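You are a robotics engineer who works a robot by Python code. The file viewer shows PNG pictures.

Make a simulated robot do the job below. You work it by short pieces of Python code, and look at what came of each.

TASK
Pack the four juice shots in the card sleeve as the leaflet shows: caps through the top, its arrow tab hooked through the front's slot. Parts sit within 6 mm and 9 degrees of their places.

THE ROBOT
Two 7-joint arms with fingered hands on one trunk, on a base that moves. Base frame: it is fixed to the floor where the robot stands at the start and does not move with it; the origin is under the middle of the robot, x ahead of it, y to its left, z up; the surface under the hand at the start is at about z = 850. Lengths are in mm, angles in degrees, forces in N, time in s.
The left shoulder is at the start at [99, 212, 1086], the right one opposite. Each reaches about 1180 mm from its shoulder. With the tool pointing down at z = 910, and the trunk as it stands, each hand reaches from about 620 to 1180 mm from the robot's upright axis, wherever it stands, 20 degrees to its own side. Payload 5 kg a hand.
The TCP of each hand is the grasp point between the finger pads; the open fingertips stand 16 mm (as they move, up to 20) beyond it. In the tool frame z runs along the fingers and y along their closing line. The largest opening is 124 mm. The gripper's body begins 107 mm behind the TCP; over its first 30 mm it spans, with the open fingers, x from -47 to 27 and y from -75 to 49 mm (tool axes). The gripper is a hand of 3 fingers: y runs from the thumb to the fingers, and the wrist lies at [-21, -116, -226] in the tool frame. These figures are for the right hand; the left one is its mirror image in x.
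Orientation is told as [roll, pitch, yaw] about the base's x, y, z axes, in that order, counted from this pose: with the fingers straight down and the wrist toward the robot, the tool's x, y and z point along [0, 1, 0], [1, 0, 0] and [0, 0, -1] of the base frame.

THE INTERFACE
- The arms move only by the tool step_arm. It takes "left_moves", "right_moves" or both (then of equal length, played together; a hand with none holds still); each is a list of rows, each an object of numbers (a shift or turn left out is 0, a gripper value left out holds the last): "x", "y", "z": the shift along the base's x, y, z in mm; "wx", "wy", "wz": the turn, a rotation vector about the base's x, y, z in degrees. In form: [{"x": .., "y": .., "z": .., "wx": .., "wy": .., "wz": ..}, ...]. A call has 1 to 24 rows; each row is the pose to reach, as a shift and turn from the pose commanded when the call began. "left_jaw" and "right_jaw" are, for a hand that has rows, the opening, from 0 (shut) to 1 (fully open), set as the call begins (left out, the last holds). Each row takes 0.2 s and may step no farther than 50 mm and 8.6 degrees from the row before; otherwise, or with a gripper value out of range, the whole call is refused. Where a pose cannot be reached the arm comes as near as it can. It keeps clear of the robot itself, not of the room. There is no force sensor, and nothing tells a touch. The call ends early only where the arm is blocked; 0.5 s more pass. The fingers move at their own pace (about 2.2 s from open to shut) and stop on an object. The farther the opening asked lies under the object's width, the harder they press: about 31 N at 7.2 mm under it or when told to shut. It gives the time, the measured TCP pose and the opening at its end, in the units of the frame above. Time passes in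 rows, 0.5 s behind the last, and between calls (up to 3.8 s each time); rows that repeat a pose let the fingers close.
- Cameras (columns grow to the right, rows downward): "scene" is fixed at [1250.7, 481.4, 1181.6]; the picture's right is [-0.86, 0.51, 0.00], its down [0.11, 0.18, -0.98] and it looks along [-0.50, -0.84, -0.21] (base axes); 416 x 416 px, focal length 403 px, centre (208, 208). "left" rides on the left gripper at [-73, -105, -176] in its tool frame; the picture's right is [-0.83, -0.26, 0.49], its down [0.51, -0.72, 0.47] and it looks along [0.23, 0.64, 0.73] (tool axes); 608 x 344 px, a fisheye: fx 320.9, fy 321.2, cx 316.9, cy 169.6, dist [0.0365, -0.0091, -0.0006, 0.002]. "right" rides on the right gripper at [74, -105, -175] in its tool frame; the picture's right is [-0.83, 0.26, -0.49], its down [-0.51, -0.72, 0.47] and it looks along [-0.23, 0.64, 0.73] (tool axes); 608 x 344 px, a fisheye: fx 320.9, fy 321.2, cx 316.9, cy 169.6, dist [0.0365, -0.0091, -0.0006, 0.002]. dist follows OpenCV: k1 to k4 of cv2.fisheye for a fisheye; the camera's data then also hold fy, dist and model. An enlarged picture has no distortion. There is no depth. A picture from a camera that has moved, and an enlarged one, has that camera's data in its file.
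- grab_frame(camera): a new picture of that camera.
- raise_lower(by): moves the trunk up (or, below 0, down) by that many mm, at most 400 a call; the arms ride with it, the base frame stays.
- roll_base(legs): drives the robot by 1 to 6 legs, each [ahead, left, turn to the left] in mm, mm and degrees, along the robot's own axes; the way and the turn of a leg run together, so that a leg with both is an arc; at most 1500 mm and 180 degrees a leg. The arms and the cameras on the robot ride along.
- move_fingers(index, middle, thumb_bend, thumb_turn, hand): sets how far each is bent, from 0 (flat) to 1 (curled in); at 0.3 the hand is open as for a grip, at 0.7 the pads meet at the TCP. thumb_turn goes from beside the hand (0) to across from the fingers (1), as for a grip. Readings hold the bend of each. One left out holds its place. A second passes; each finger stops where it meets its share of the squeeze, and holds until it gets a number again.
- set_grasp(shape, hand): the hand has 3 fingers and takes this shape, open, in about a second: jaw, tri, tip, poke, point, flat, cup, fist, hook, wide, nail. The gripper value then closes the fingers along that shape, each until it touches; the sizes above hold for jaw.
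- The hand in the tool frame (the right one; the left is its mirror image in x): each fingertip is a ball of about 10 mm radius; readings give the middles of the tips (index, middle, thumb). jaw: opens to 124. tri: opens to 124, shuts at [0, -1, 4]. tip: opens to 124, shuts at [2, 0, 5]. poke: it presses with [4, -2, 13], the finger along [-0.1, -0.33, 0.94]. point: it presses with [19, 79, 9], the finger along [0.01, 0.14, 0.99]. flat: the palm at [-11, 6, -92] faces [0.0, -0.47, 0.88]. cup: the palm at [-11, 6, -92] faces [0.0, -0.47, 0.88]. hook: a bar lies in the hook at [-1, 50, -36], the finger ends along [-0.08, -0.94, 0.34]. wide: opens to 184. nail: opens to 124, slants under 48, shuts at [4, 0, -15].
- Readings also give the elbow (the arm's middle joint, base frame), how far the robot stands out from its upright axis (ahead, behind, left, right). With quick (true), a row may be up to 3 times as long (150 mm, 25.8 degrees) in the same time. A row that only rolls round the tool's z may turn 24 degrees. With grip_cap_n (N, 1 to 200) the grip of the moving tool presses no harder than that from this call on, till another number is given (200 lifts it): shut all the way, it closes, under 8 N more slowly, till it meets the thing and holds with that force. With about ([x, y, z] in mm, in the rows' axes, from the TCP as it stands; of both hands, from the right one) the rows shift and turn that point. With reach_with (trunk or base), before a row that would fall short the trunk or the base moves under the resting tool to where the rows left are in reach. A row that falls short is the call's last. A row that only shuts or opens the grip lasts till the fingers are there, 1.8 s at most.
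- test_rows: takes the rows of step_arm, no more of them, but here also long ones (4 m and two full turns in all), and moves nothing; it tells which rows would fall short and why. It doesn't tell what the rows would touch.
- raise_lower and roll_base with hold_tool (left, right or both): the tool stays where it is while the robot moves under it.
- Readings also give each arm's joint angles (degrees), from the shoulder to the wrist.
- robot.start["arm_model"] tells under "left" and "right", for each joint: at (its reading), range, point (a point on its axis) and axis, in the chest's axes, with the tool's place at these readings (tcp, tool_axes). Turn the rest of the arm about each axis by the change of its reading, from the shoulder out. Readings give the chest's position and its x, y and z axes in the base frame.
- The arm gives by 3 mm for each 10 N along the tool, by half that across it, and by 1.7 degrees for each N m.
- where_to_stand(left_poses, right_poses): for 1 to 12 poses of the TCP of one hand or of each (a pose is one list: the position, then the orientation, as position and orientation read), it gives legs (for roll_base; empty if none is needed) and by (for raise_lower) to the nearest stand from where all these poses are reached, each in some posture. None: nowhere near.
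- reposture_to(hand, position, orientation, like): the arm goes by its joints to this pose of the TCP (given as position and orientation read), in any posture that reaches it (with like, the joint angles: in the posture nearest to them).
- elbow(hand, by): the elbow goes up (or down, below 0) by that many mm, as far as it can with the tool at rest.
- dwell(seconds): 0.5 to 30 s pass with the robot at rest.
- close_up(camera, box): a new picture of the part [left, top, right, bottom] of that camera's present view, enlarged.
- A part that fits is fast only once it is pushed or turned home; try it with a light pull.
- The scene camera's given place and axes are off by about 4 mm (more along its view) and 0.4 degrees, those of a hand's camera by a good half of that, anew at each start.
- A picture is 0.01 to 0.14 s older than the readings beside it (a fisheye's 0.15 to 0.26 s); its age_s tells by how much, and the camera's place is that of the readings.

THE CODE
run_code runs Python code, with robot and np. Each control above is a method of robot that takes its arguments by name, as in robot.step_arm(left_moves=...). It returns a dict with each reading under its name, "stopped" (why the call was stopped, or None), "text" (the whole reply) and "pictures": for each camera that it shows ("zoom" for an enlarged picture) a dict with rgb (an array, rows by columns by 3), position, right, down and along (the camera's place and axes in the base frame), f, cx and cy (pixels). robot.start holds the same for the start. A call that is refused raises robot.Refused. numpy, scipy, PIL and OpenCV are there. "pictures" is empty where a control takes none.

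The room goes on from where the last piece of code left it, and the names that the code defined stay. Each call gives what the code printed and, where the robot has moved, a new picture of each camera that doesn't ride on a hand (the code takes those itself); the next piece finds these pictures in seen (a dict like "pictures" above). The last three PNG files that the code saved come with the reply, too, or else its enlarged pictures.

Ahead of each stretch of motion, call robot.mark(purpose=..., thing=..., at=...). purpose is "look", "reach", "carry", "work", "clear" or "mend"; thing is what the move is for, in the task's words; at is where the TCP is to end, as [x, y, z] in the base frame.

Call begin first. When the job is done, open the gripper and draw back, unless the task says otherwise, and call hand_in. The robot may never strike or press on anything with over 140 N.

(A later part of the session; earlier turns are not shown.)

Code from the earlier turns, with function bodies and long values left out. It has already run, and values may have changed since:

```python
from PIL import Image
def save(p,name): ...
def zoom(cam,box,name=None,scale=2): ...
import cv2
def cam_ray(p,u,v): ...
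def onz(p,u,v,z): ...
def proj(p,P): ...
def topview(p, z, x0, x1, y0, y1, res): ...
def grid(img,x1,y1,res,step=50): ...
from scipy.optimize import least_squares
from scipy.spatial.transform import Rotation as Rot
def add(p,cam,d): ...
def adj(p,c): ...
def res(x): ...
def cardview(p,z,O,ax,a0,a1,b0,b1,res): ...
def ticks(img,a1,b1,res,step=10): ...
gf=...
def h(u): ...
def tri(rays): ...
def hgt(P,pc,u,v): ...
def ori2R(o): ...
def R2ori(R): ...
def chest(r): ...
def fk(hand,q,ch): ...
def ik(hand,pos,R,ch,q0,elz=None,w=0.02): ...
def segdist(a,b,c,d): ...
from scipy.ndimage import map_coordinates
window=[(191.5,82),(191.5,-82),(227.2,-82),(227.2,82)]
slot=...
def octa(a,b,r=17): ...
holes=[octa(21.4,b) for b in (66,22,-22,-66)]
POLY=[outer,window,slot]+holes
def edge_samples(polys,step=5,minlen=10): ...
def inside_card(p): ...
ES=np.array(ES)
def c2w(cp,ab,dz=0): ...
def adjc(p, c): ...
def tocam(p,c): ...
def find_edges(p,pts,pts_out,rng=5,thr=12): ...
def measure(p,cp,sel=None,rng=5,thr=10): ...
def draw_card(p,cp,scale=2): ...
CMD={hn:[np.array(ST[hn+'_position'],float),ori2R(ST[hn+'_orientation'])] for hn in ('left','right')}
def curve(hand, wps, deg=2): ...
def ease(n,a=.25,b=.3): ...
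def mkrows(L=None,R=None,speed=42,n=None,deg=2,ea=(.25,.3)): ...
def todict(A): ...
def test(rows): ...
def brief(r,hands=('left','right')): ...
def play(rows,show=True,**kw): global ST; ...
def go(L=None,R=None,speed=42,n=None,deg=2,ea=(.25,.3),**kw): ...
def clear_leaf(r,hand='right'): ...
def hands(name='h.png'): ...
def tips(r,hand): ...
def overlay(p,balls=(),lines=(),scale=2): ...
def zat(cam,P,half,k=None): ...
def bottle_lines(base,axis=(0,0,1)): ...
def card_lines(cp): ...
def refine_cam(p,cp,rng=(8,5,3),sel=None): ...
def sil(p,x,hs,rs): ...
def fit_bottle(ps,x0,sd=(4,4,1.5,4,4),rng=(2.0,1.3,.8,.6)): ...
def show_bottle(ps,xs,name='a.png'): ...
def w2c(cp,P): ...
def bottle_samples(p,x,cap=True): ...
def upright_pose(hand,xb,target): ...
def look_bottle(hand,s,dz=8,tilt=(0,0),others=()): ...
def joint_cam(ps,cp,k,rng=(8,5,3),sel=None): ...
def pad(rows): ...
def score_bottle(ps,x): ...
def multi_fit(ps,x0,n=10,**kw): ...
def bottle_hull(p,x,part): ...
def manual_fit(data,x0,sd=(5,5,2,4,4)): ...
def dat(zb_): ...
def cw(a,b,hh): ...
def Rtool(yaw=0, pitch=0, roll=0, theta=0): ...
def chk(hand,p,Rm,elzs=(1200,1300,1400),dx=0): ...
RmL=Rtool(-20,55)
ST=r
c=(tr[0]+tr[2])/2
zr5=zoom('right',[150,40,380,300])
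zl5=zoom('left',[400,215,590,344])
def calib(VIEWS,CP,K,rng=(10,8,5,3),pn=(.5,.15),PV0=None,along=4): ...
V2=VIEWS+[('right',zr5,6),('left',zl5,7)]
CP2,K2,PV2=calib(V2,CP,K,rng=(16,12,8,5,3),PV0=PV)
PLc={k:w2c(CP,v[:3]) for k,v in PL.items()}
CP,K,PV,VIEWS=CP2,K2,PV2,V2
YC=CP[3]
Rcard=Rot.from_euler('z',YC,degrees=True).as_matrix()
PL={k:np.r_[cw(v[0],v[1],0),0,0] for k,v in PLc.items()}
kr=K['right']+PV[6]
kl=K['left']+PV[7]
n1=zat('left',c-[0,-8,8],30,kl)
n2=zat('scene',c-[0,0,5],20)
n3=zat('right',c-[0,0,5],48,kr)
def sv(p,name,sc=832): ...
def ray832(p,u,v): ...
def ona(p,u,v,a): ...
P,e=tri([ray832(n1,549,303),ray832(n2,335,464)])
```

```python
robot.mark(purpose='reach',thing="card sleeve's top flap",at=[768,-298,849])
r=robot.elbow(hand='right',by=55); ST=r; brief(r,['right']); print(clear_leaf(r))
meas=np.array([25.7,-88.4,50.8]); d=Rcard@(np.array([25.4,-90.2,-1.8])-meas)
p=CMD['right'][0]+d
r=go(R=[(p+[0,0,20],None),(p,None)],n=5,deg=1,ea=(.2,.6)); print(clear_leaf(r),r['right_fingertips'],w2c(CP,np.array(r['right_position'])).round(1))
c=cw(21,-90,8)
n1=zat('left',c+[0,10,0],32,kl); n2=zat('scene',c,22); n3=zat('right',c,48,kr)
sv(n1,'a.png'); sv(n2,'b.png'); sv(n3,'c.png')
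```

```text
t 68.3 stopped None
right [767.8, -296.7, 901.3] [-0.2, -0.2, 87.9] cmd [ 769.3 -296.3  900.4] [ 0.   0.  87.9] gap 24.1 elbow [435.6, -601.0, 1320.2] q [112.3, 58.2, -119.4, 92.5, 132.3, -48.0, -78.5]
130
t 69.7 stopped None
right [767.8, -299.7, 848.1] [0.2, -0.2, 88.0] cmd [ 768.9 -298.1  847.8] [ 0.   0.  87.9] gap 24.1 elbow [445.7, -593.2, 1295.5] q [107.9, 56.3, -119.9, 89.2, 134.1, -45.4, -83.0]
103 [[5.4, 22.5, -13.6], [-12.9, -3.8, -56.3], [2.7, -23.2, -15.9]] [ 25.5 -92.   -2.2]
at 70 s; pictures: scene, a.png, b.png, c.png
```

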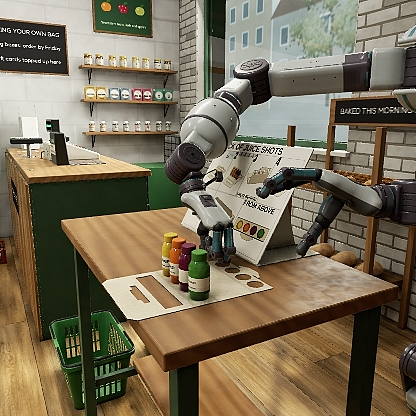

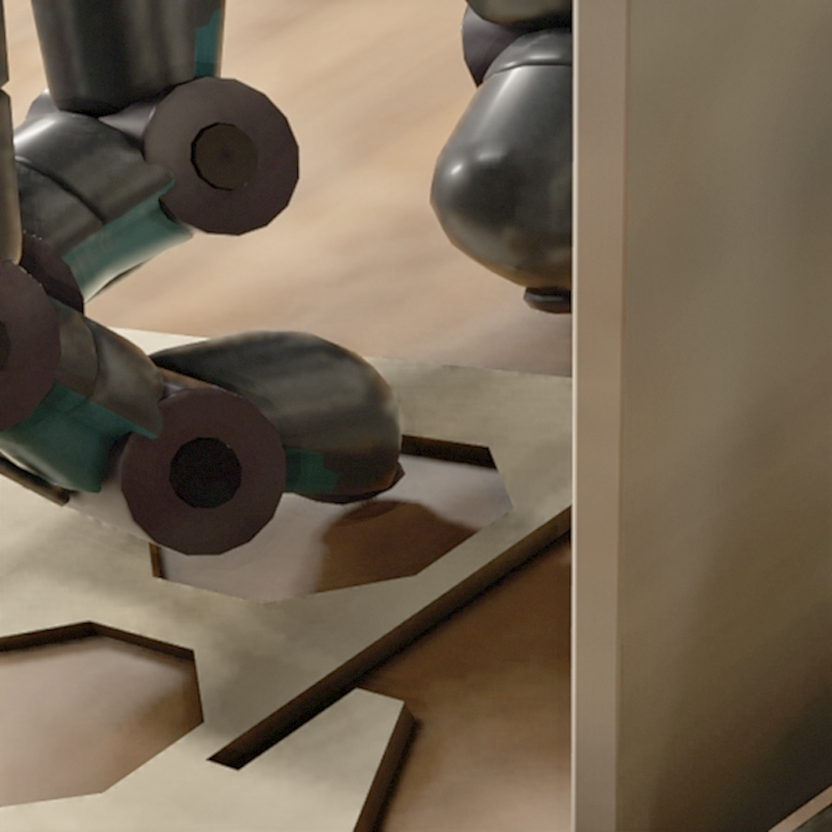

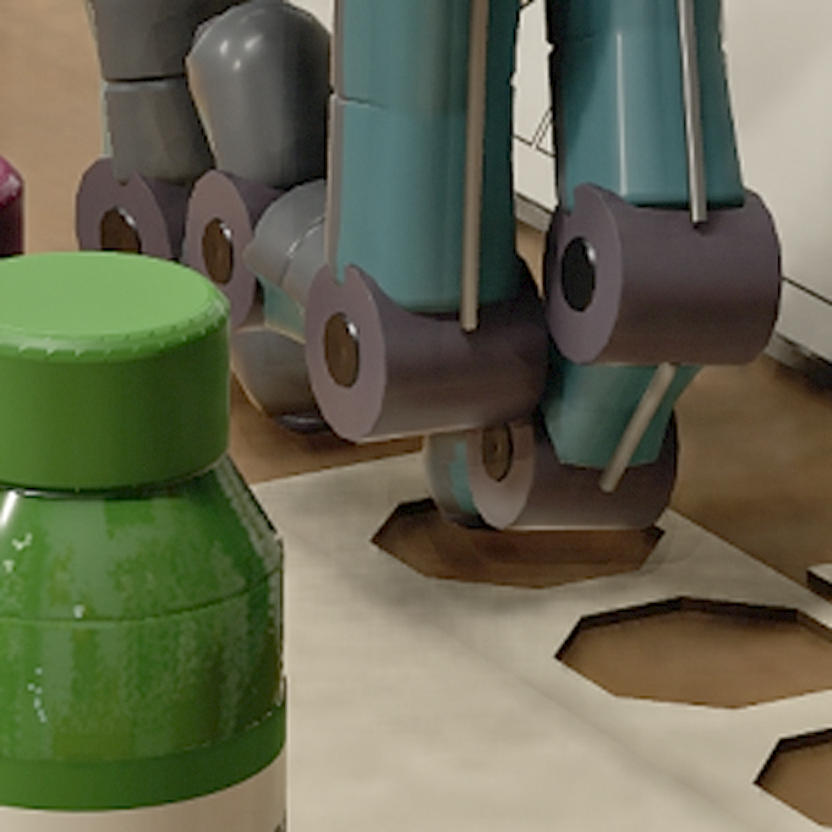

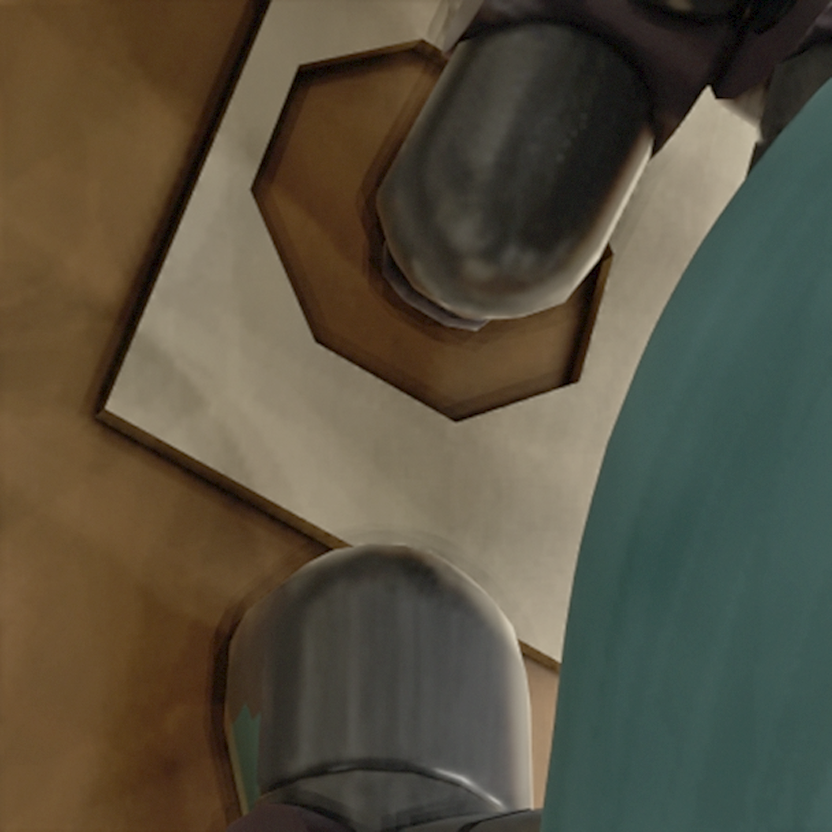

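```python
r=play({'right':np.array([[0,0,-2.2,0,0,0]],float)}); print(r['right_fingertips'],r['right_bend'])
r=robot.step_arm(right_moves=[{}],right_jaw=0,grip_cap_n=5); ST=r; brief(r,['right']); print(r['right_fingertips'],r['right_bend'])
n1=zat('left',c+[0,10,0],32,kl); n2=zat('scene',c,22); n3=zat('right',c,48,kr)
sv(n1,'a.png'); sv(n2,'b.png'); sv(n3,'c.png')
```

```text
t 70.2 stopped None
right [767.2, -299.5, 845.1] [0.2, -0.2, 87.9] cmd [ 768.9 -298.1  845.6] [ 0.   0.  87.9] gap 24.4 elbow [446.3, -595.2, 1294.8] q [107.6, 56.3, -119.8, 89.1, 134.1, -45.3, -83.1]
[[5.4, 22.5, -13.6], [-12.9, -3.8, -56.3], [2.7, -23.2, -15.9]] [0.72, 0.93, 0.5, 1.0]
t 72.1 stopped None
right [767.1, -299.4, 845.0] [0.2, -0.1, 87.9] cmd [ 768.9 -298.1  845.6] [ 0.   0.  87.9] gap 9.4 elbow [446.3, -595.2, 1294.8] q [107.6, 56.2, -119.8, 89.1, 134.0, -45.2, -83.0]
[[5.6, 16.2, -15.0], [-13.4, -5.0, -63.6], [3.4, -13.8, -16.1]] [0.73, 0.97, 0.51, 1.0]
at 72 s; pictures: scene, a.png, b.png, c.png
```

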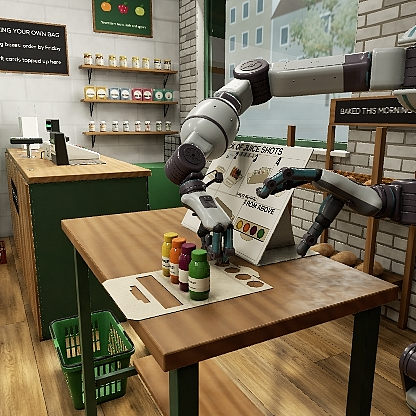

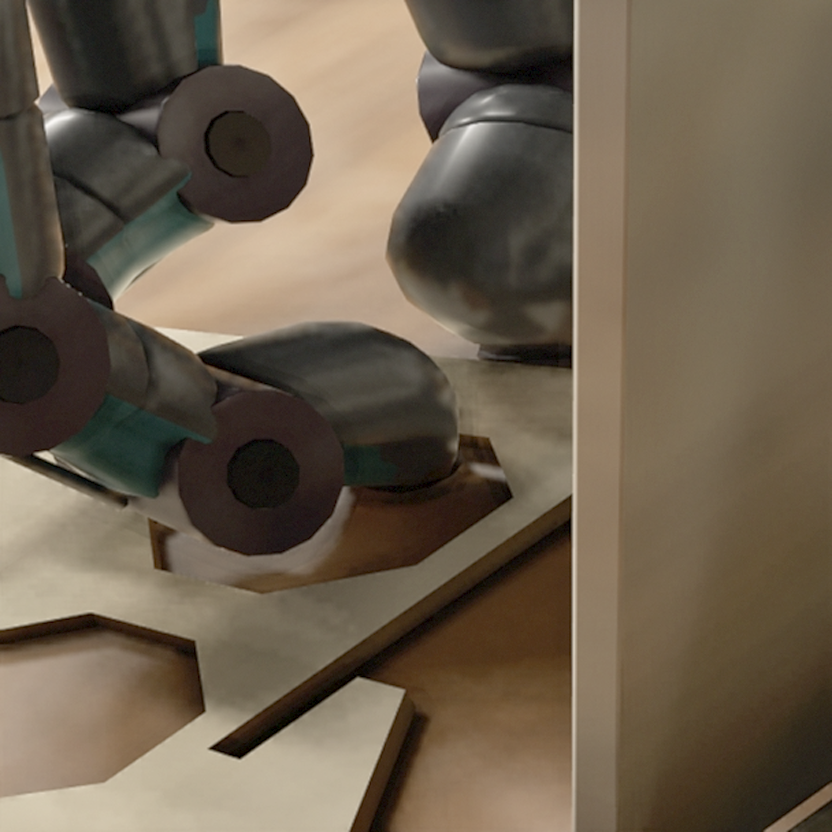

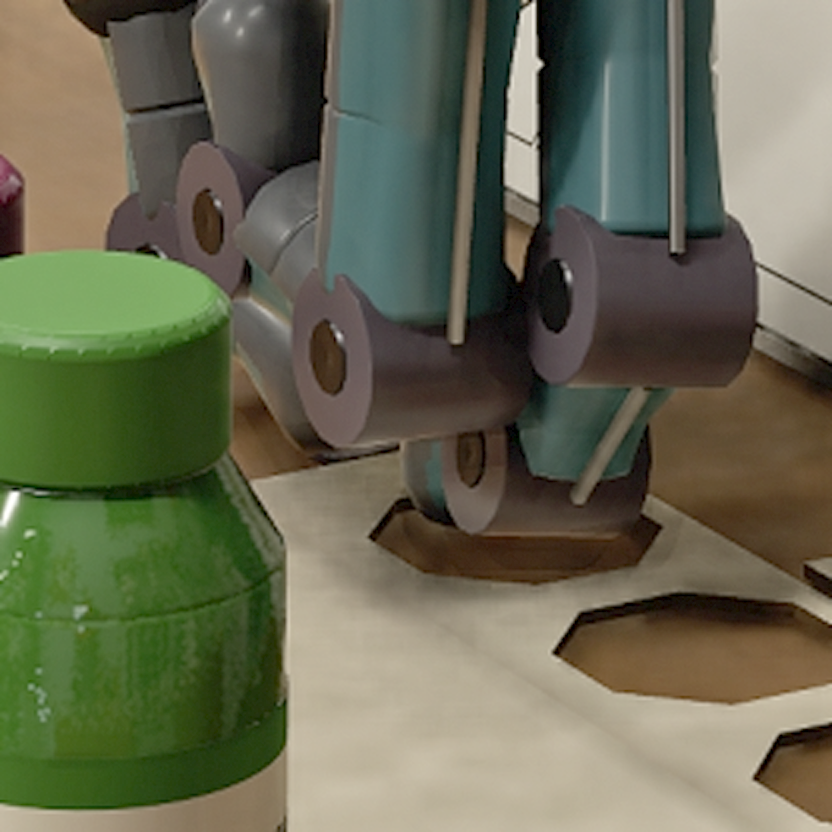

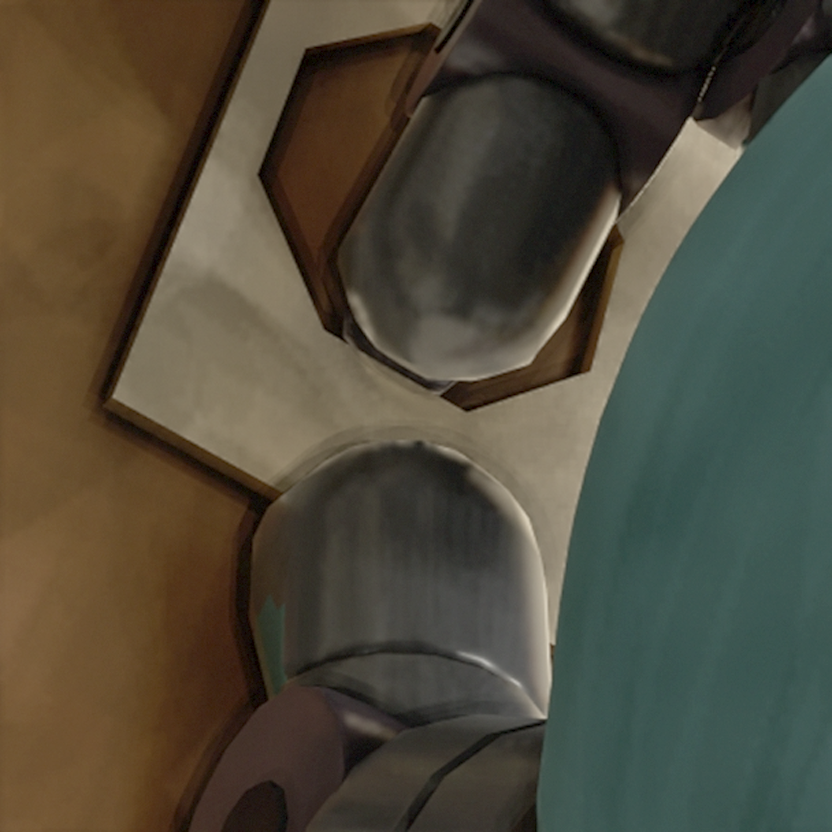

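```python
pR0,RR0=CMD['right'][0].copy(),CMD['right'][1].copy()
piv=cw(128.8,-90,0); piv[2]=847.0
bax=Rcard@[0,1,0]
def arcrows(hand,p0,R0_,piv,angs,axis):
    out=[]; pc,Rc=CMD[hand]
    for a_ in angs:
        Q=Rot.from_rotvec(axis*np.radians(a_)).as_matrix(); p=piv+Q@(p0-piv); Rm=Q@R0_
        out.append(np.r_[p-pc,np.degrees(Rot.from_matrix(Rm@Rc.T).as_rotvec())])
    return np.array(out)
test({'right':arcrows('right',pR0,RR0,piv,np.arange(3,43,3),bax)})
robot.mark(purpose='work',thing="card sleeve's back (fold it up)",at=[790,-299,910])
r=play({'right':arcrows('right',pR0,RR0,piv,[1.5,4.5,8.5,12],bax)}); print(r['right_fingertips'],clear_leaf(r))
def fold_lines(tb,tt,tf=0,cp=None):
    # back angle, top angle relative to the back, front angle; the mid-plane outline
    cp=CP if cp is None else cp
    return [fold_pts(P,tb,tt,tf,cp) for P in FPOLY]
A_T,A_B,A_F=45.2,127.5,175.6
FPOLY=[[(A_T,98),(0,98),(0,24),(-3.8,24),(-3.8,40),(-9,40),(-21.5,16),(-21.5,-16),(-9,-40),(-3.8,-40),(-3.8,-24),(0,-24),(0,-98),(A_T,-98)],[(A_T,98),(A_B,98),(A_B,-98),(A_T,-98)],[(A_B,98),(A_F,98),(A_F,-98),(A_B,-98)],[(A_F,98),(283.6,98.3),(297.8,84.2),(297.8,-84.2),(283.6,-98.3),(A_F,-98)],window,slot]+holes
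def fold_card(P,tb,tt,tf,off=0):
    out=[]; b_,t_,f_=np.radians([tb,tb+tt,tf])
    for a,b in P:
        if a<A_T-1e-6: d=A_T-a; x=A_B-(A_B-A_T)*np.cos(b_)-d*np.cos(t_)+off*np.sin(t_); z=(A_B-A_T)*np.sin(b_)+d*np.sin(t_)+off*np.cos(t_)
        elif a<A_B-1e-6: d=A_B-a; x=A_B-d*np.cos(b_)+off*np.sin(b_); z=d*np.sin(b_)+off*np.cos(b_)
        elif a<=A_F+1e-6: x=a; z=off
        else: d=a-A_F; x=A_F+d*np.cos(f_)-off*np.sin(f_); z=d*np.sin(f_)+off*np.cos(f_)
        out.append((x,b,z-1))
    return np.array(out)
def fold_pts(P,tb,tt,tf,cp,off=0):
    Q=fold_card(P,tb,tt,tf,off); W=c2w(cp,Q[:,:2]); W[:,2]+=Q[:,2]; return W
def look(tb,tt,tf=0,c=(110,0,45),half=62,hand='left',k=None,hc=None,hh=95):
    z1=zat('scene',cw(*c),half); Image.fromarray(overlay(z1,lines=fold_lines(tb,tt,tf))).save('a.png')
    z2=zat(hand,cw(*(hc or c)),hh,k); Image.fromarray(overlay(z2,lines=fold_lines(tb,tt,tf))).save('b.png'); return z1,z2
z1,z2=look(12,0,k=kl,hc=(60,0,30))
```

```text
every row is in reach
right fingertips at the last pose, as now bent (base frame): [[800.0, -284.0, 929.0], [845.0, -306.0, 953.0], [801.0, -314.0, 928.0]]
t 73.3 stopped None
right [771.1, -298.7, 866.3] [12.1, -0.1, 87.8] cmd [ 770.8 -298.2  866.9] [12.  -0.  87.9] gap 10.1 elbow [474.6, -570.4, 1292.7] q [106.4, 52.2, -116.9, 80.9, 138.3, -59.2, -78.7]
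[[5.6, 16.2, -15.0], [-12.6, -3.0, -69.3], [2.8, -14.2, -17.1]] 121
at 73 s; pictures: scene, a.png, b.png
```

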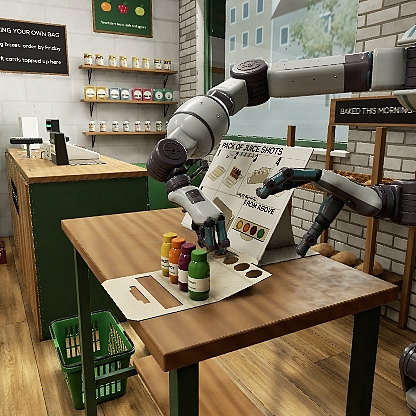

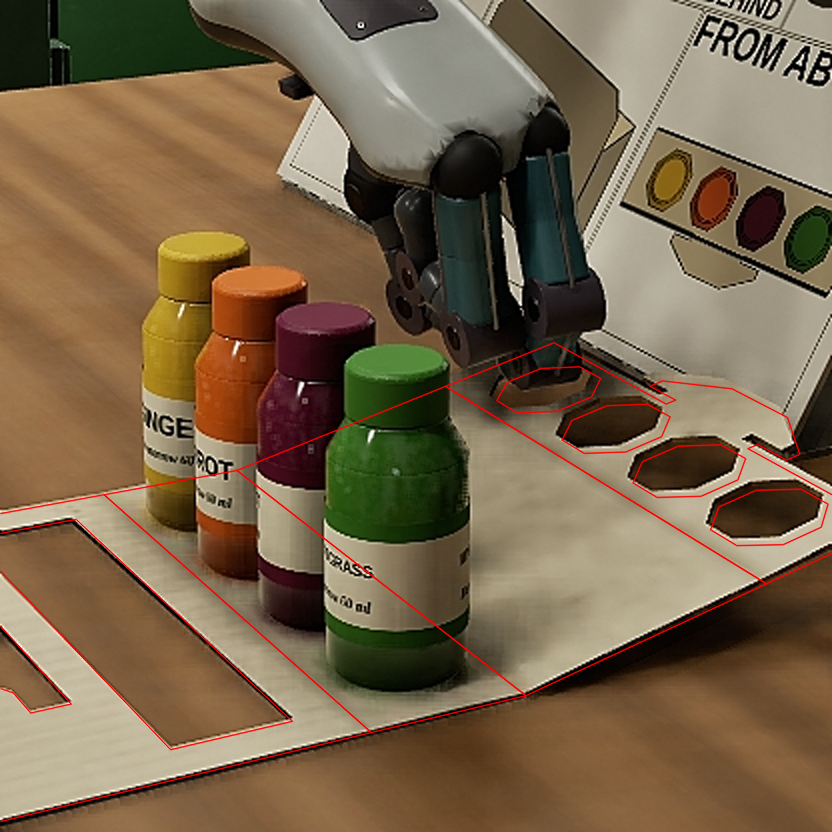

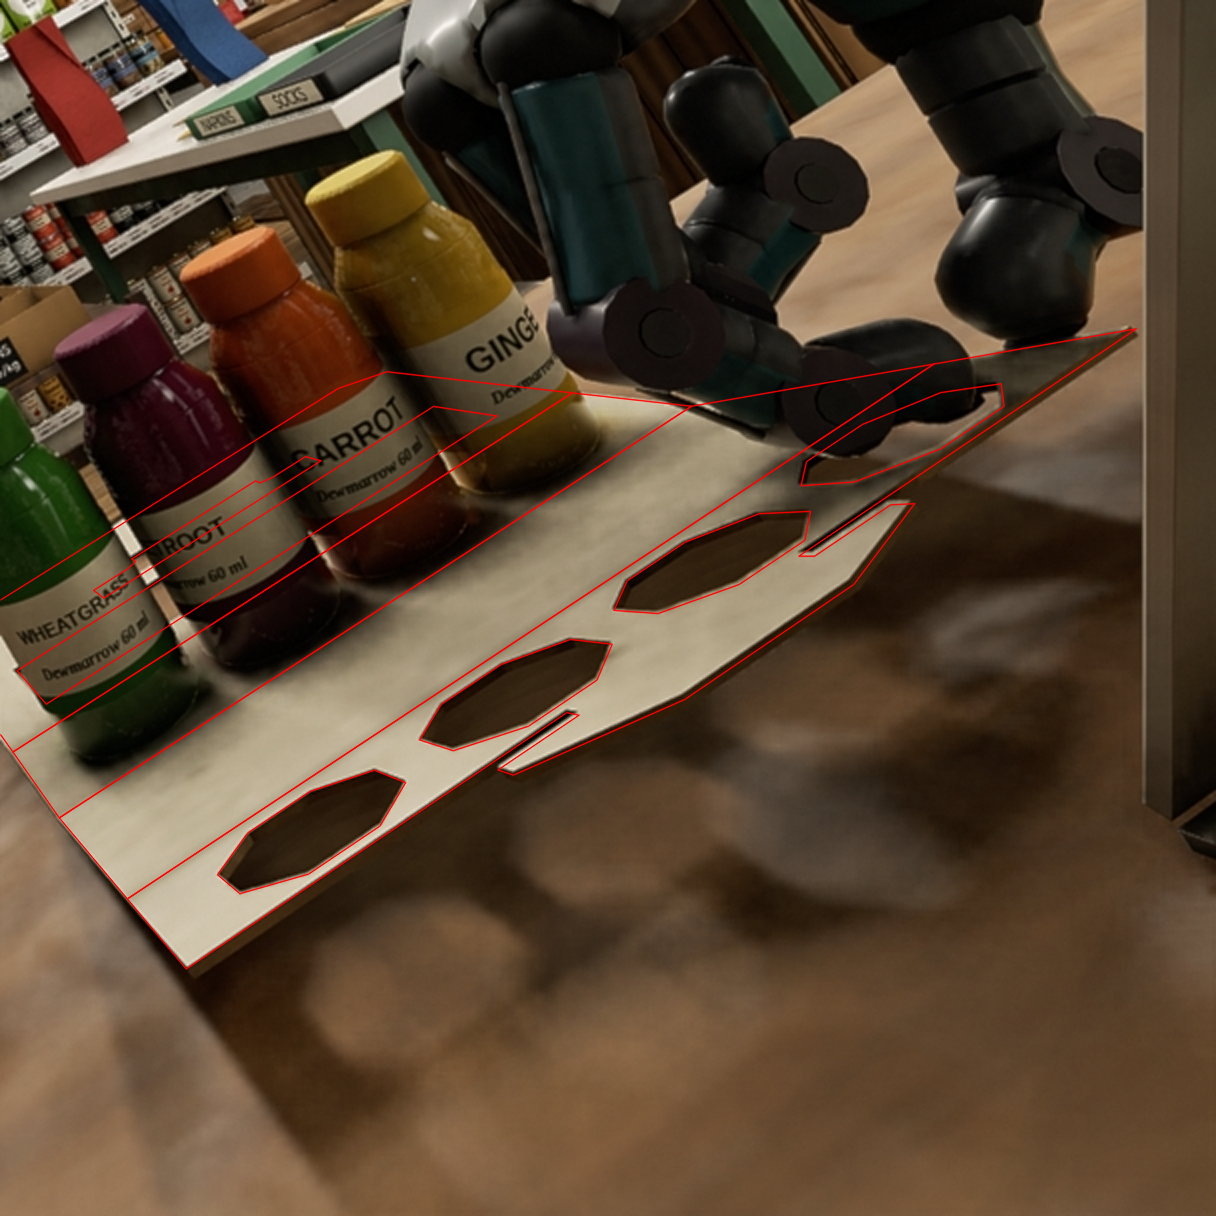

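```python
TH=np.array(ST['left_fingertips'][2]); print(TH)
TH=np.array([0.3,-69.5,2.0]) if abs(TH[1]+69.5)<2.5 else TH
def thumb_c(tb,tt,a,gap,b=90.5,rad=11.0):
    q=fold_card([(a,b)],tb,tt,0,off=-(1+rad+gap))[0]; return q
def Lpose(c,yaw,pitch):
    Rm=Rtool(yaw,pitch); return cw(*c)-Rm@TH+LOFF,Rm
LOFF=np.array([1.0,-1.5,-0.3])   # commanded minus measured
ct=thumb_c(38,0,10,3); print(ct)
rR={'right':arcrows('right',pR0,RR0,piv,[14,18.5,24,29.5,34,37,38],bax)}
rL=mkrows(L=[Lpose((-15,100,60),-20,55),Lpose((20,92,52),-20,55),Lpose(ct,-20,55)],n=10,ea=(.4,.4))
rows=pad({**rR,**rL}); test(rows)
print(w2c(CP,rL['left'][:,:3]+CMD['left'][0]+RmL@TH).round())
r=play(rows); print(r['right_fingertips'],clear_leaf(r),w2c(CP,tips(r,'left')).round(1))
z1,z2=look(38,0,c=(90,20,60),half=62,hc=(50,40,70),hh=110)
```

```text
[ -0.6 -72.2   2. ]
[25.67381432 90.5        59.52006205]
every row is in reach
left fingertips at the last pose, as now bent (base frame): [[849.0, -158.0, 1024.0], [860.0, -135.0, 1026.0], [775.0, -118.0, 910.0]]
right fingertips at the last pose, as now bent (base frame): [[794.0, -284.0, 924.0], [841.0, -305.0, 955.0], [796.0, -314.0, 924.0]]
[[-43. 125.  82.]
 [-39. 122.  79.]
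 [-33. 116.  75.]
 [-24. 109.  69.]
 [-13. 102.  62.]
 [ -1.  96.  57.]
 [ 12.  93.  54.]
 [ 21.  91.  55.]
 [ 25.  89.  58.]
 [ 27.  89.  59.]]
t 75.7 stopped None
right [788.6, -299.5, 908.0] [38.0, -0.4, 87.8] cmd [ 789.7 -298.9  908.8] [38.  -0.  87.9] gap 10.2 elbow [537.4, -491.0, 1241.9] q [98.9, 39.9, -106.8, 55.3, 143.5, -91.3, -69.4]
left [812.4, -131.8, 970.6] [0.1, -55.2, -22.1] cmd [ 812.9 -133.3  969.9] [  0.  -55.  -22.2] gap 118.0 elbow [527.4, 413.7, 1087.0] q [77.2, 29.0, -95.2, 111.1, -39.8, -64.6, 100.0]
[[5.6, 16.2, -15.0], [-12.6, -3.0, -69.3], [2.8, -14.2, -17.1]] 118 [[101.1  54.9 173.6]
 [111.6  77.3 176. ]
 [ 26.4  90.4  59.8]]
at 76 s; pictures: scene, a.png, b.png
```

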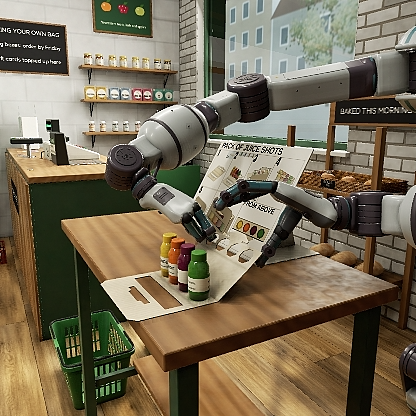

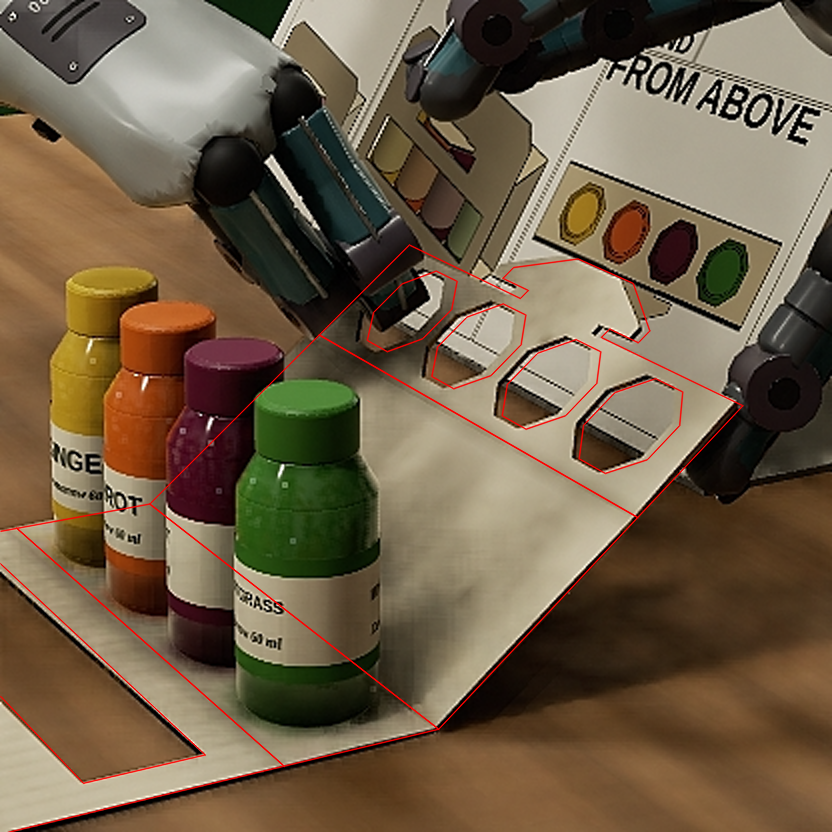

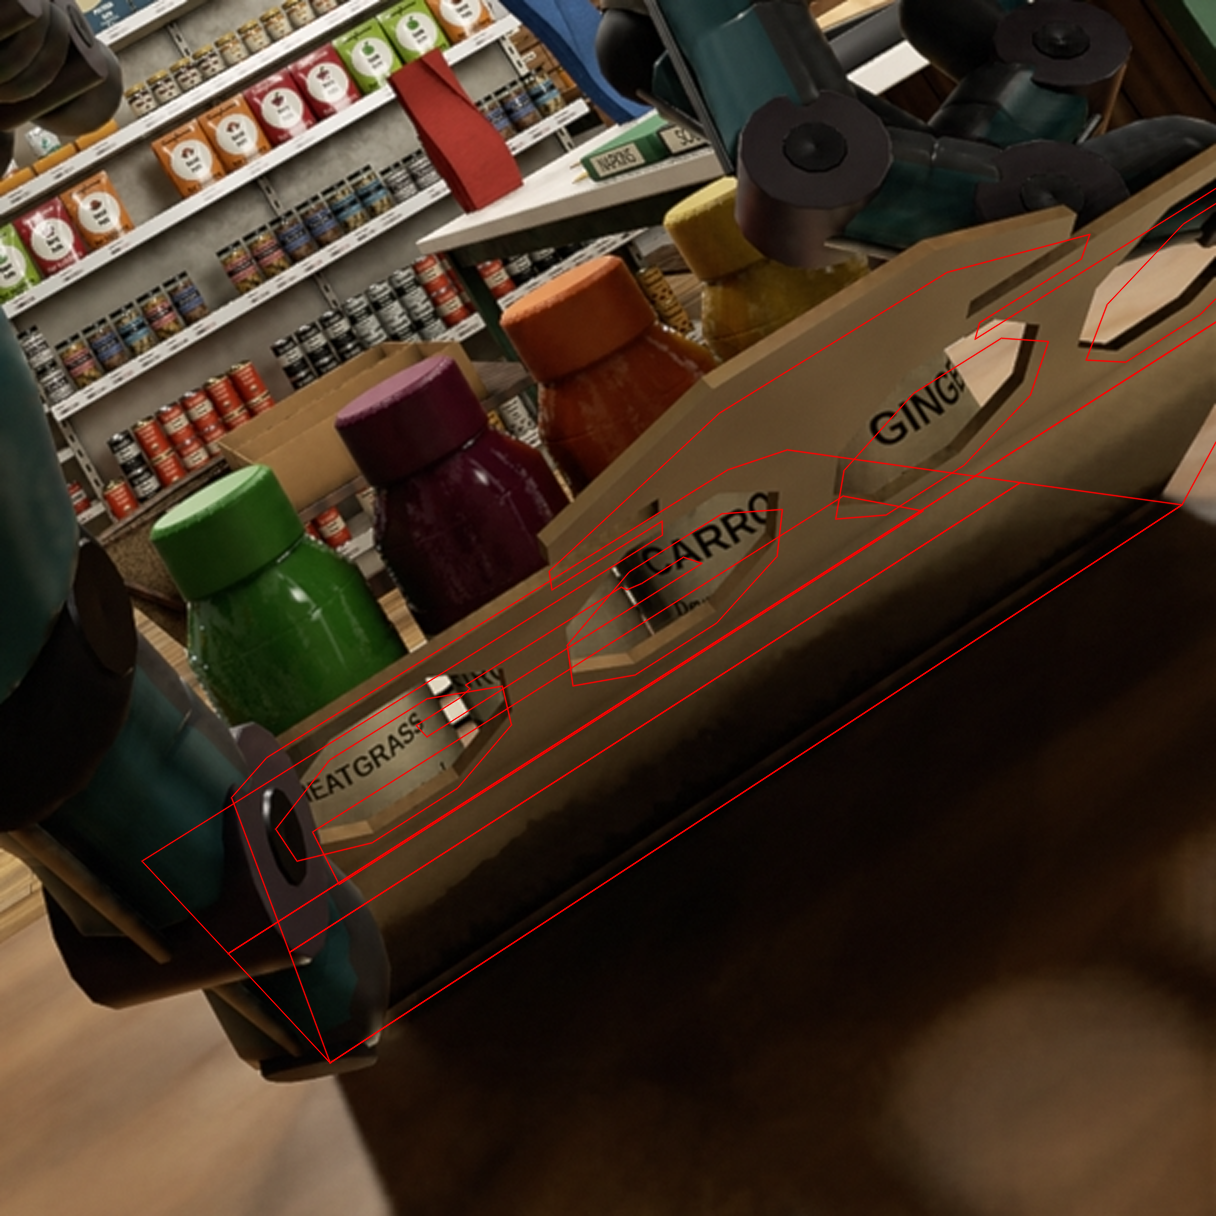

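```python
robot.mark(purpose='clear',thing="card sleeve's top flap",at=[860,-420,1000])
r=robot.step_arm(right_moves=[{}],right_jaw=0.2); ST=r; print(r['right_finger_gap'])
p,Rm=CMD['right']; nrm=-Rm[:,2]
rows=mkrows(R=[(p+nrm*35,Rm),(p+nrm*50+[0,-40,35],Rtool(70,theta=25)),([900,-420,1000],Rtool(35))],speed=38)
test(rows)
q=np.array(ST['right_joint angles']); ch=chest(ST)
print(w2c(CP,rows['right'][:,:3]+p).round())
r=play(rows); print(clear_leaf(r))
z1,z2=look(38,0,c=(70,60,55),half=40,hc=(50,40,70),hh=110)
```

```text
25.2
every row is in reach
right fingertips at the last pose, as now bent (base frame): [[915.0, -406.0, 1015.0], [902.0, -434.0, 1057.0], [878.0, -431.0, 1017.0]]
[[  51.  -90.   63.]
 [  59.  -92.   75.]
 [  69.  -99.   93.]
 [  74. -109.  107.]
 [  79. -119.  118.]
 [  87. -131.  125.]
 [  96. -142.  130.]
 [ 107. -153.  135.]
 [ 118. -164.  138.]
 [ 129. -176.  142.]
 [ 141. -187.  145.]
 [ 150. -196.  147.]
 [ 157. -202.  148.]
 [ 161. -206.  149.]
 [ 162. -207.  150.]]
t 80.7 stopped None
right [899.8, -419.8, 999.8] [0.1, -0.1, 33.0] cmd [ 900. -420. 1000.] [ 0.   0.  32.8] gap 25.1 elbow [403.4, -617.4, 1348.3] q [118.3, 62.3, -115.7, 85.4, 107.9, -37.4, -19.0]
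188
at 82 s; pictures: scene, a.png, b.png
```

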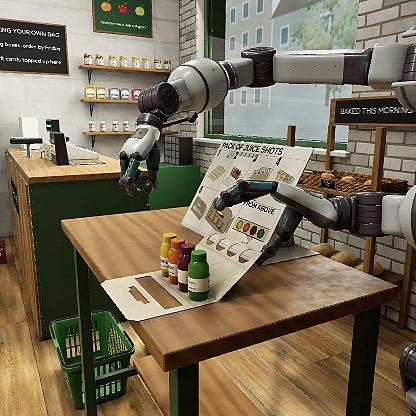

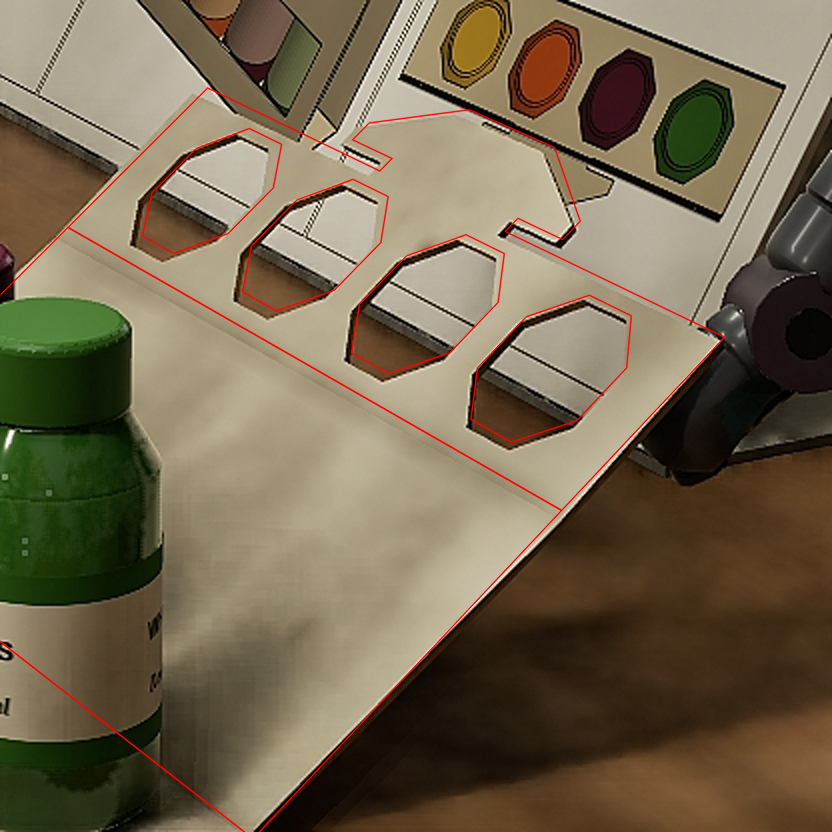

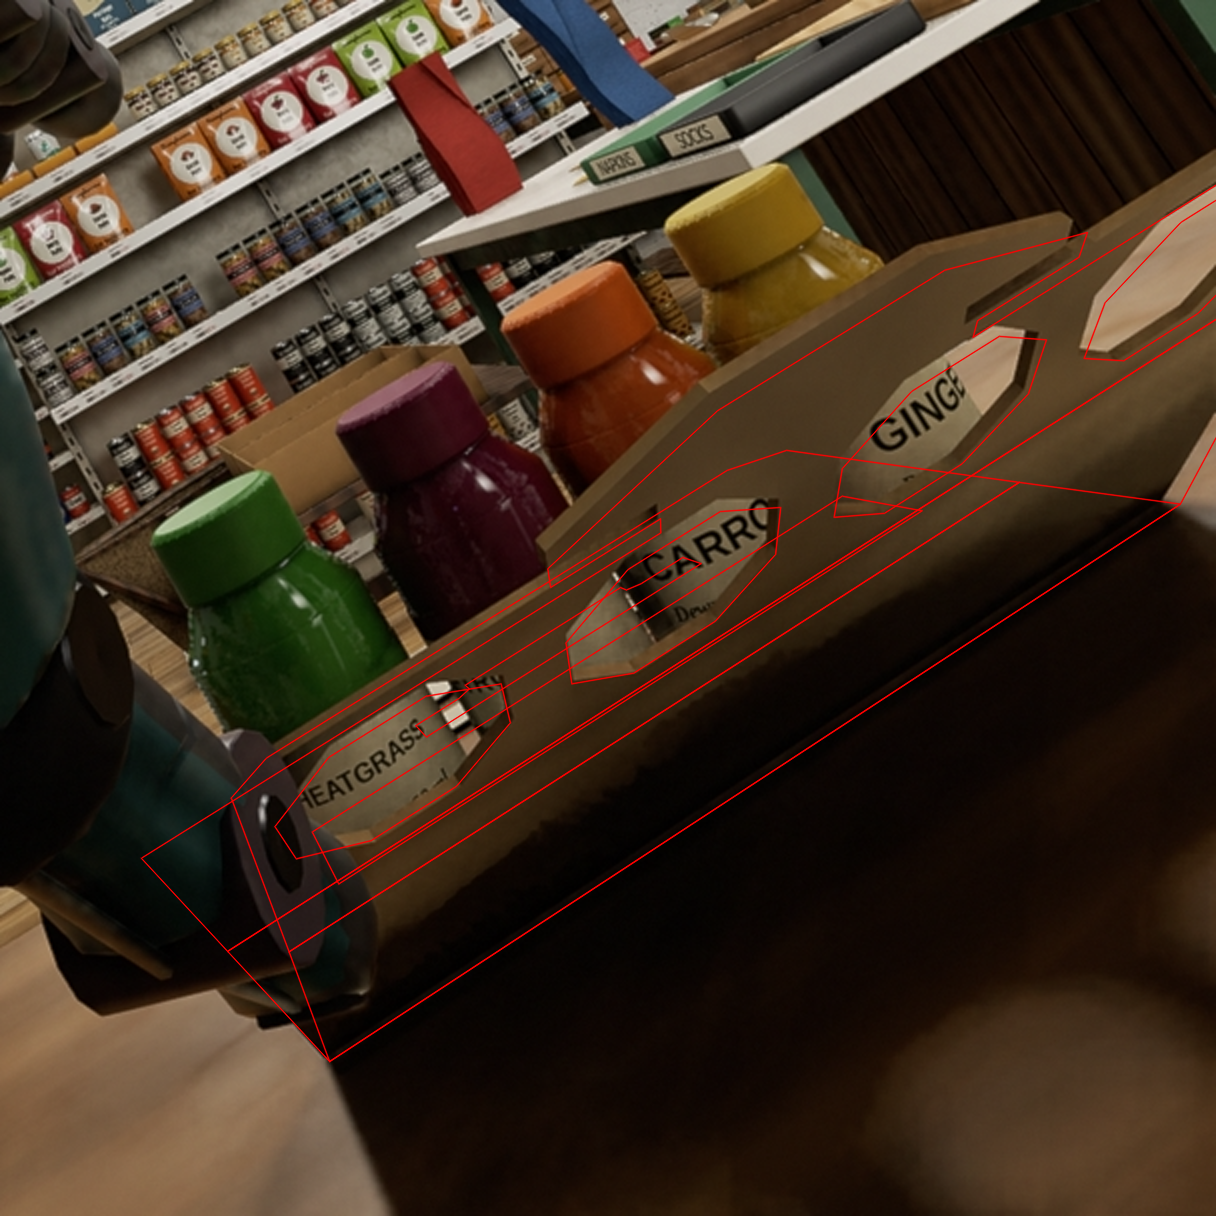

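```python
print(ST['left_fingertips'],ST['left_bend'],ST['left_position'],ST['left_orientation'],w2c(CP,tips(ST,'left')).round(1))
zt_=zat('scene',cw(30,90,66),20); sv(zt_,'a.png')
za_=zat('scene',cw(240,0,0),52); zb2=zat('scene',cw(170,60,0),35)
Image.fromarray(overlay(za_,lines=[c2w(CP,p) for p in POLY[:3]])).save('b.png')
zr7=zoom('right',[0,0,608,344]); 
g=robot.grab_frame(camera='right')['pictures']['right']; Image.fromarray(overlay(adjc(g,K['right']),lines=fold_lines(37,0))).save('c.png')
```

```text
[[-8.5, 68.2, 4.7], [16.1, 71.5, 5.2], [0.0, -71.1, 2.3]] [0.31, 0.3, 0.38, 0.98] [811.9, -132.9, 969.3] [0.0, -55.1, -22.0] [[100.7  53.8 172.2]
 [111.3  76.2 174.6]
 [ 26.8  89.6  59.3]]
at 86 s; pictures: a.png, b.png, c.png
```

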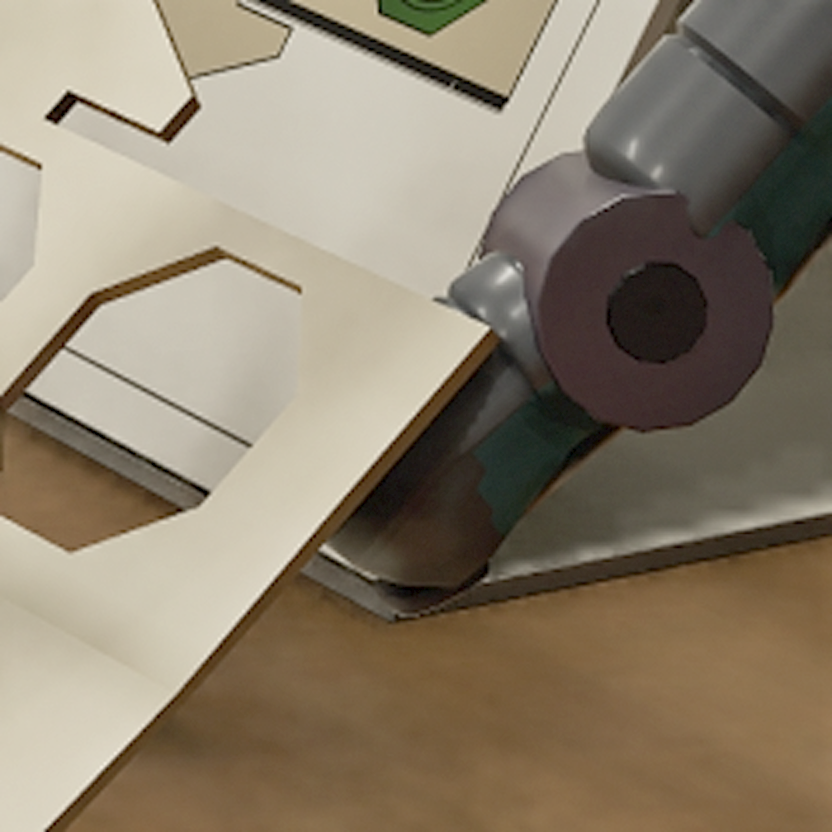

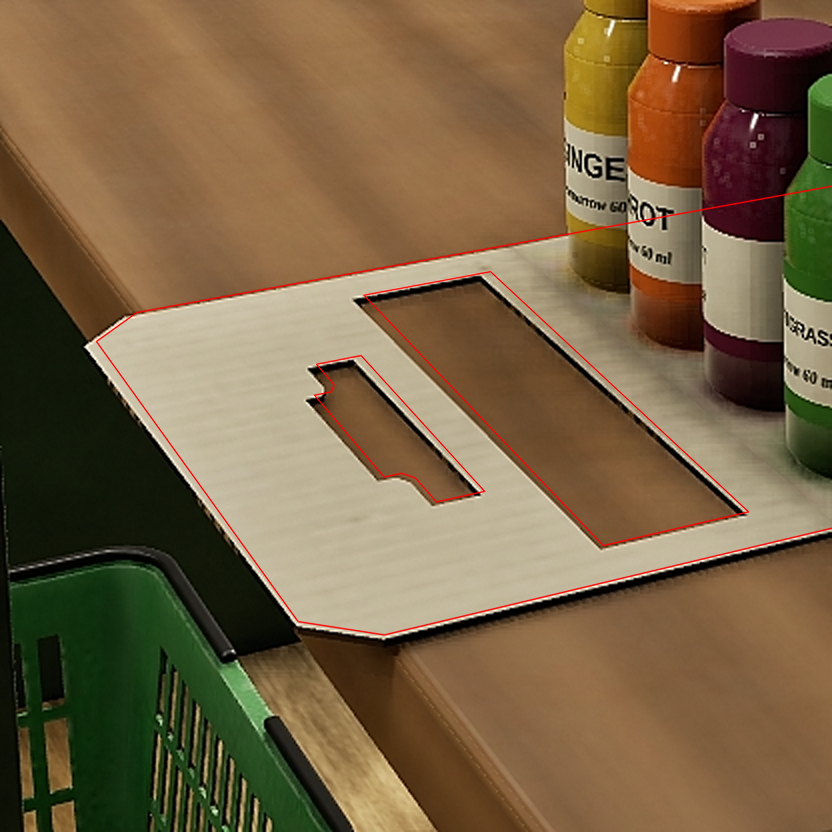

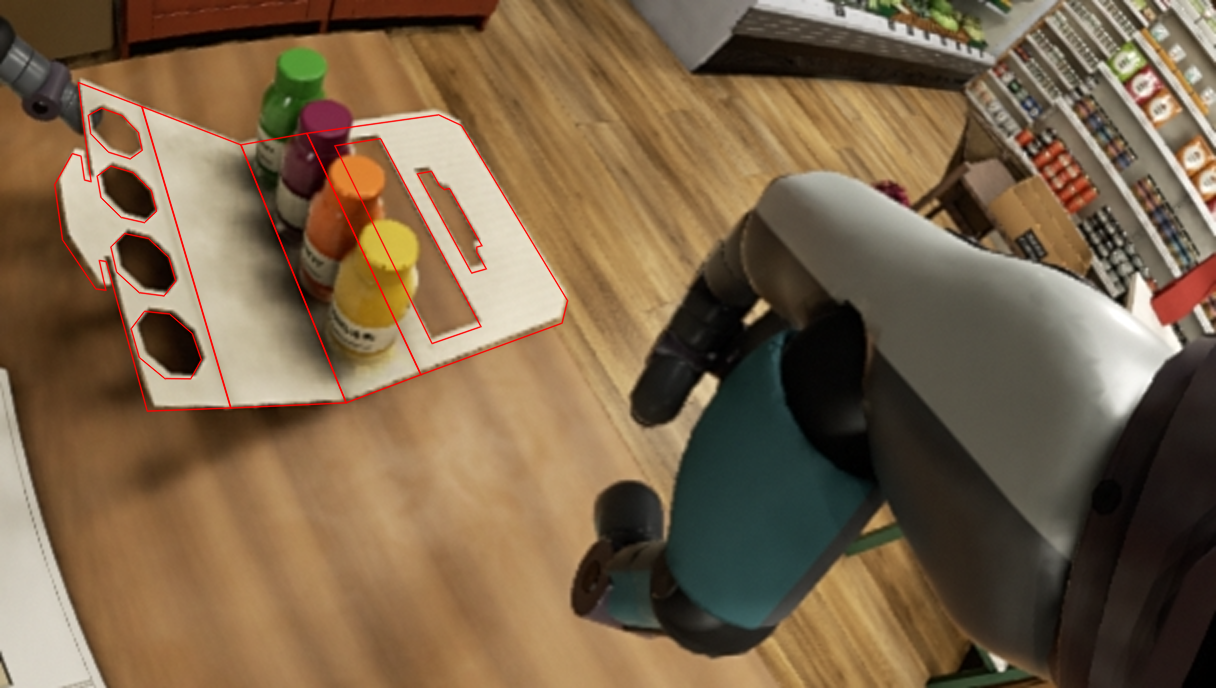

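```python
def fit_cp(views,cp0,sel,rng=(12,8,5,3)):
    x=np.array([cp0[0],cp0[1],cp0[3]])
    mk=lambda x: np.array([x[0],x[1],cp0[2],x[2]])
    for rr in rng:
        M=[measure(p,mk(x),sel=sel,rng=rr) for p in views]
        def f(x):
            e=np.concatenate([((proj(p,c2w(mk(x),m[:,:2]))-m[:,2:4])*m[:,4:6]).sum(1) for p,m in zip(views,M) if len(m)])
            return np.sign(e)*np.sqrt(np.log1p(e*e))
        s_=least_squares(f,x); x=s_.x
    print([len(m) for m in M],np.sqrt(np.mean(s_.fun**2)).round(2)); return mk(x)
SELF=ES[:,0]>178
def setcp(cp):
    global CP,YC,Rcard,bax
    print('base centre moved',w2c(CP,c2w(cp,[151.5,0])).round(1),'yaw',round(cp[3]-CP[3],2)); CP=cp; YC=cp[3]; Rcard=Rot.from_euler('z',YC,degrees=True).as_matrix(); bax=Rcard@[0,1,0]
cp=fit_cp([za_,zb2],CP,SELF); print(cp.round(2)); setcp(cp)
def measure_fold(p,ang,cp,sel,rng=5,thr=8):
    E=ES[sel]; tt=np.stack([-E[:,3],E[:,2]],1)
    F=lambda Q: proj(p,fold_pts(Q,*ang,cp,off=1))
    uv=F(E[:,:2]); ut=F(E[:,:2]+tt*.3)-uv; uo=F(E[:,:2]+E[:,2:]*.3)-uv
    n=np.stack([ut[:,1],-ut[:,0]],1); n/=np.linalg.norm(n,axis=1)[:,None]; n*=np.sign((n*uo).sum(1))[:,None]
    g=p['rgb'][...,2].astype(float); H,W=g.shape; out=[]; s=np.arange(-rng-1,rng+1.01,.25)
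    for i in range(len(E)):
        if not(rng+2<uv[i,0]<W-rng-3 and rng+2<uv[i,1]<H-rng-3): continue
        t=np.array([-n[i,1],n[i,0]])
        pr=np.mean([map_coordinates(g,[uv[i,1]+s*n[i,1]+k*t[1],uv[i,0]+s*n[i,0]+k*t[0]],order=1) for k in (-1,0,1)],0)
        d=-gf(pr,2,order=1)*4; j=np.argmax(d[3:-3])+3
        if d[j]<thr or j<=3 or j>=len(s)-4: continue
        out.append([*E[i,:2],*(uv[i]+s[j]*n[i]),*n[i]])
    return np.array(out)
def fit_ang(views,a0,rng=(8,5,3)):
    x=np.array(a0,float); sel=ES[:,0]<120
    for rr in rng:
        M=[measure_fold(p,(*x,0),CP,sel,rr) for p in views]
        def f(x):
            e=np.concatenate([((proj(p,fold_pts(m[:,:2],*x,0,CP,off=1))-m[:,2:4])*m[:,4:6]).sum(1) for p,m in zip(views,M) if len(m)])
            return np.sign(e)*np.sqrt(np.log1p(e*e))
        s_=least_squares(f,x); x=s_.x
    print([len(m) for m in M],np.sqrt(np.mean(s_.fun**2)).round(2),x.round(1)); return x
zrr=zoom('right',[20,20,290,215]); kk,nn=joint_cam([zrr],CP,K['right'],sel=SELF); print((kk-K['right']).round(2),nn)
ang=fit_ang([z1,adjc(zrr,kk)],[37,1])
Image.fromarray(np.hstack([overlay(z1,lines=[fold_pts(P,*ang,0,CP,1) for P in FPOLY],scale=2),cv2.resize(overlay(adjc(zrr,kk),lines=[fold_pts(P,*ang,0,CP,1) for P in FPOLY],scale=2),(832,832),interpolation=cv2.INTER_AREA)])).save('a.png')
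print(w2c(CP,tips(ST,'left')).round(1))
```

```text
[141, 43] 0.3
[ 748.03 -208.62  850.34   -1.33]
base centre moved [153.8   0.5   0. ] yaw 0.82
[ 1.25 -0.5   1.41 -0.07  0.08  0.01] [115]
[81, 119] 0.92 [35.4  7.9]
[[ 99.2  54.1 172.2]
 [110.   76.3 174.6]
 [ 25.8  90.9  59.3]]
at 88 s; pictures: a.png
```

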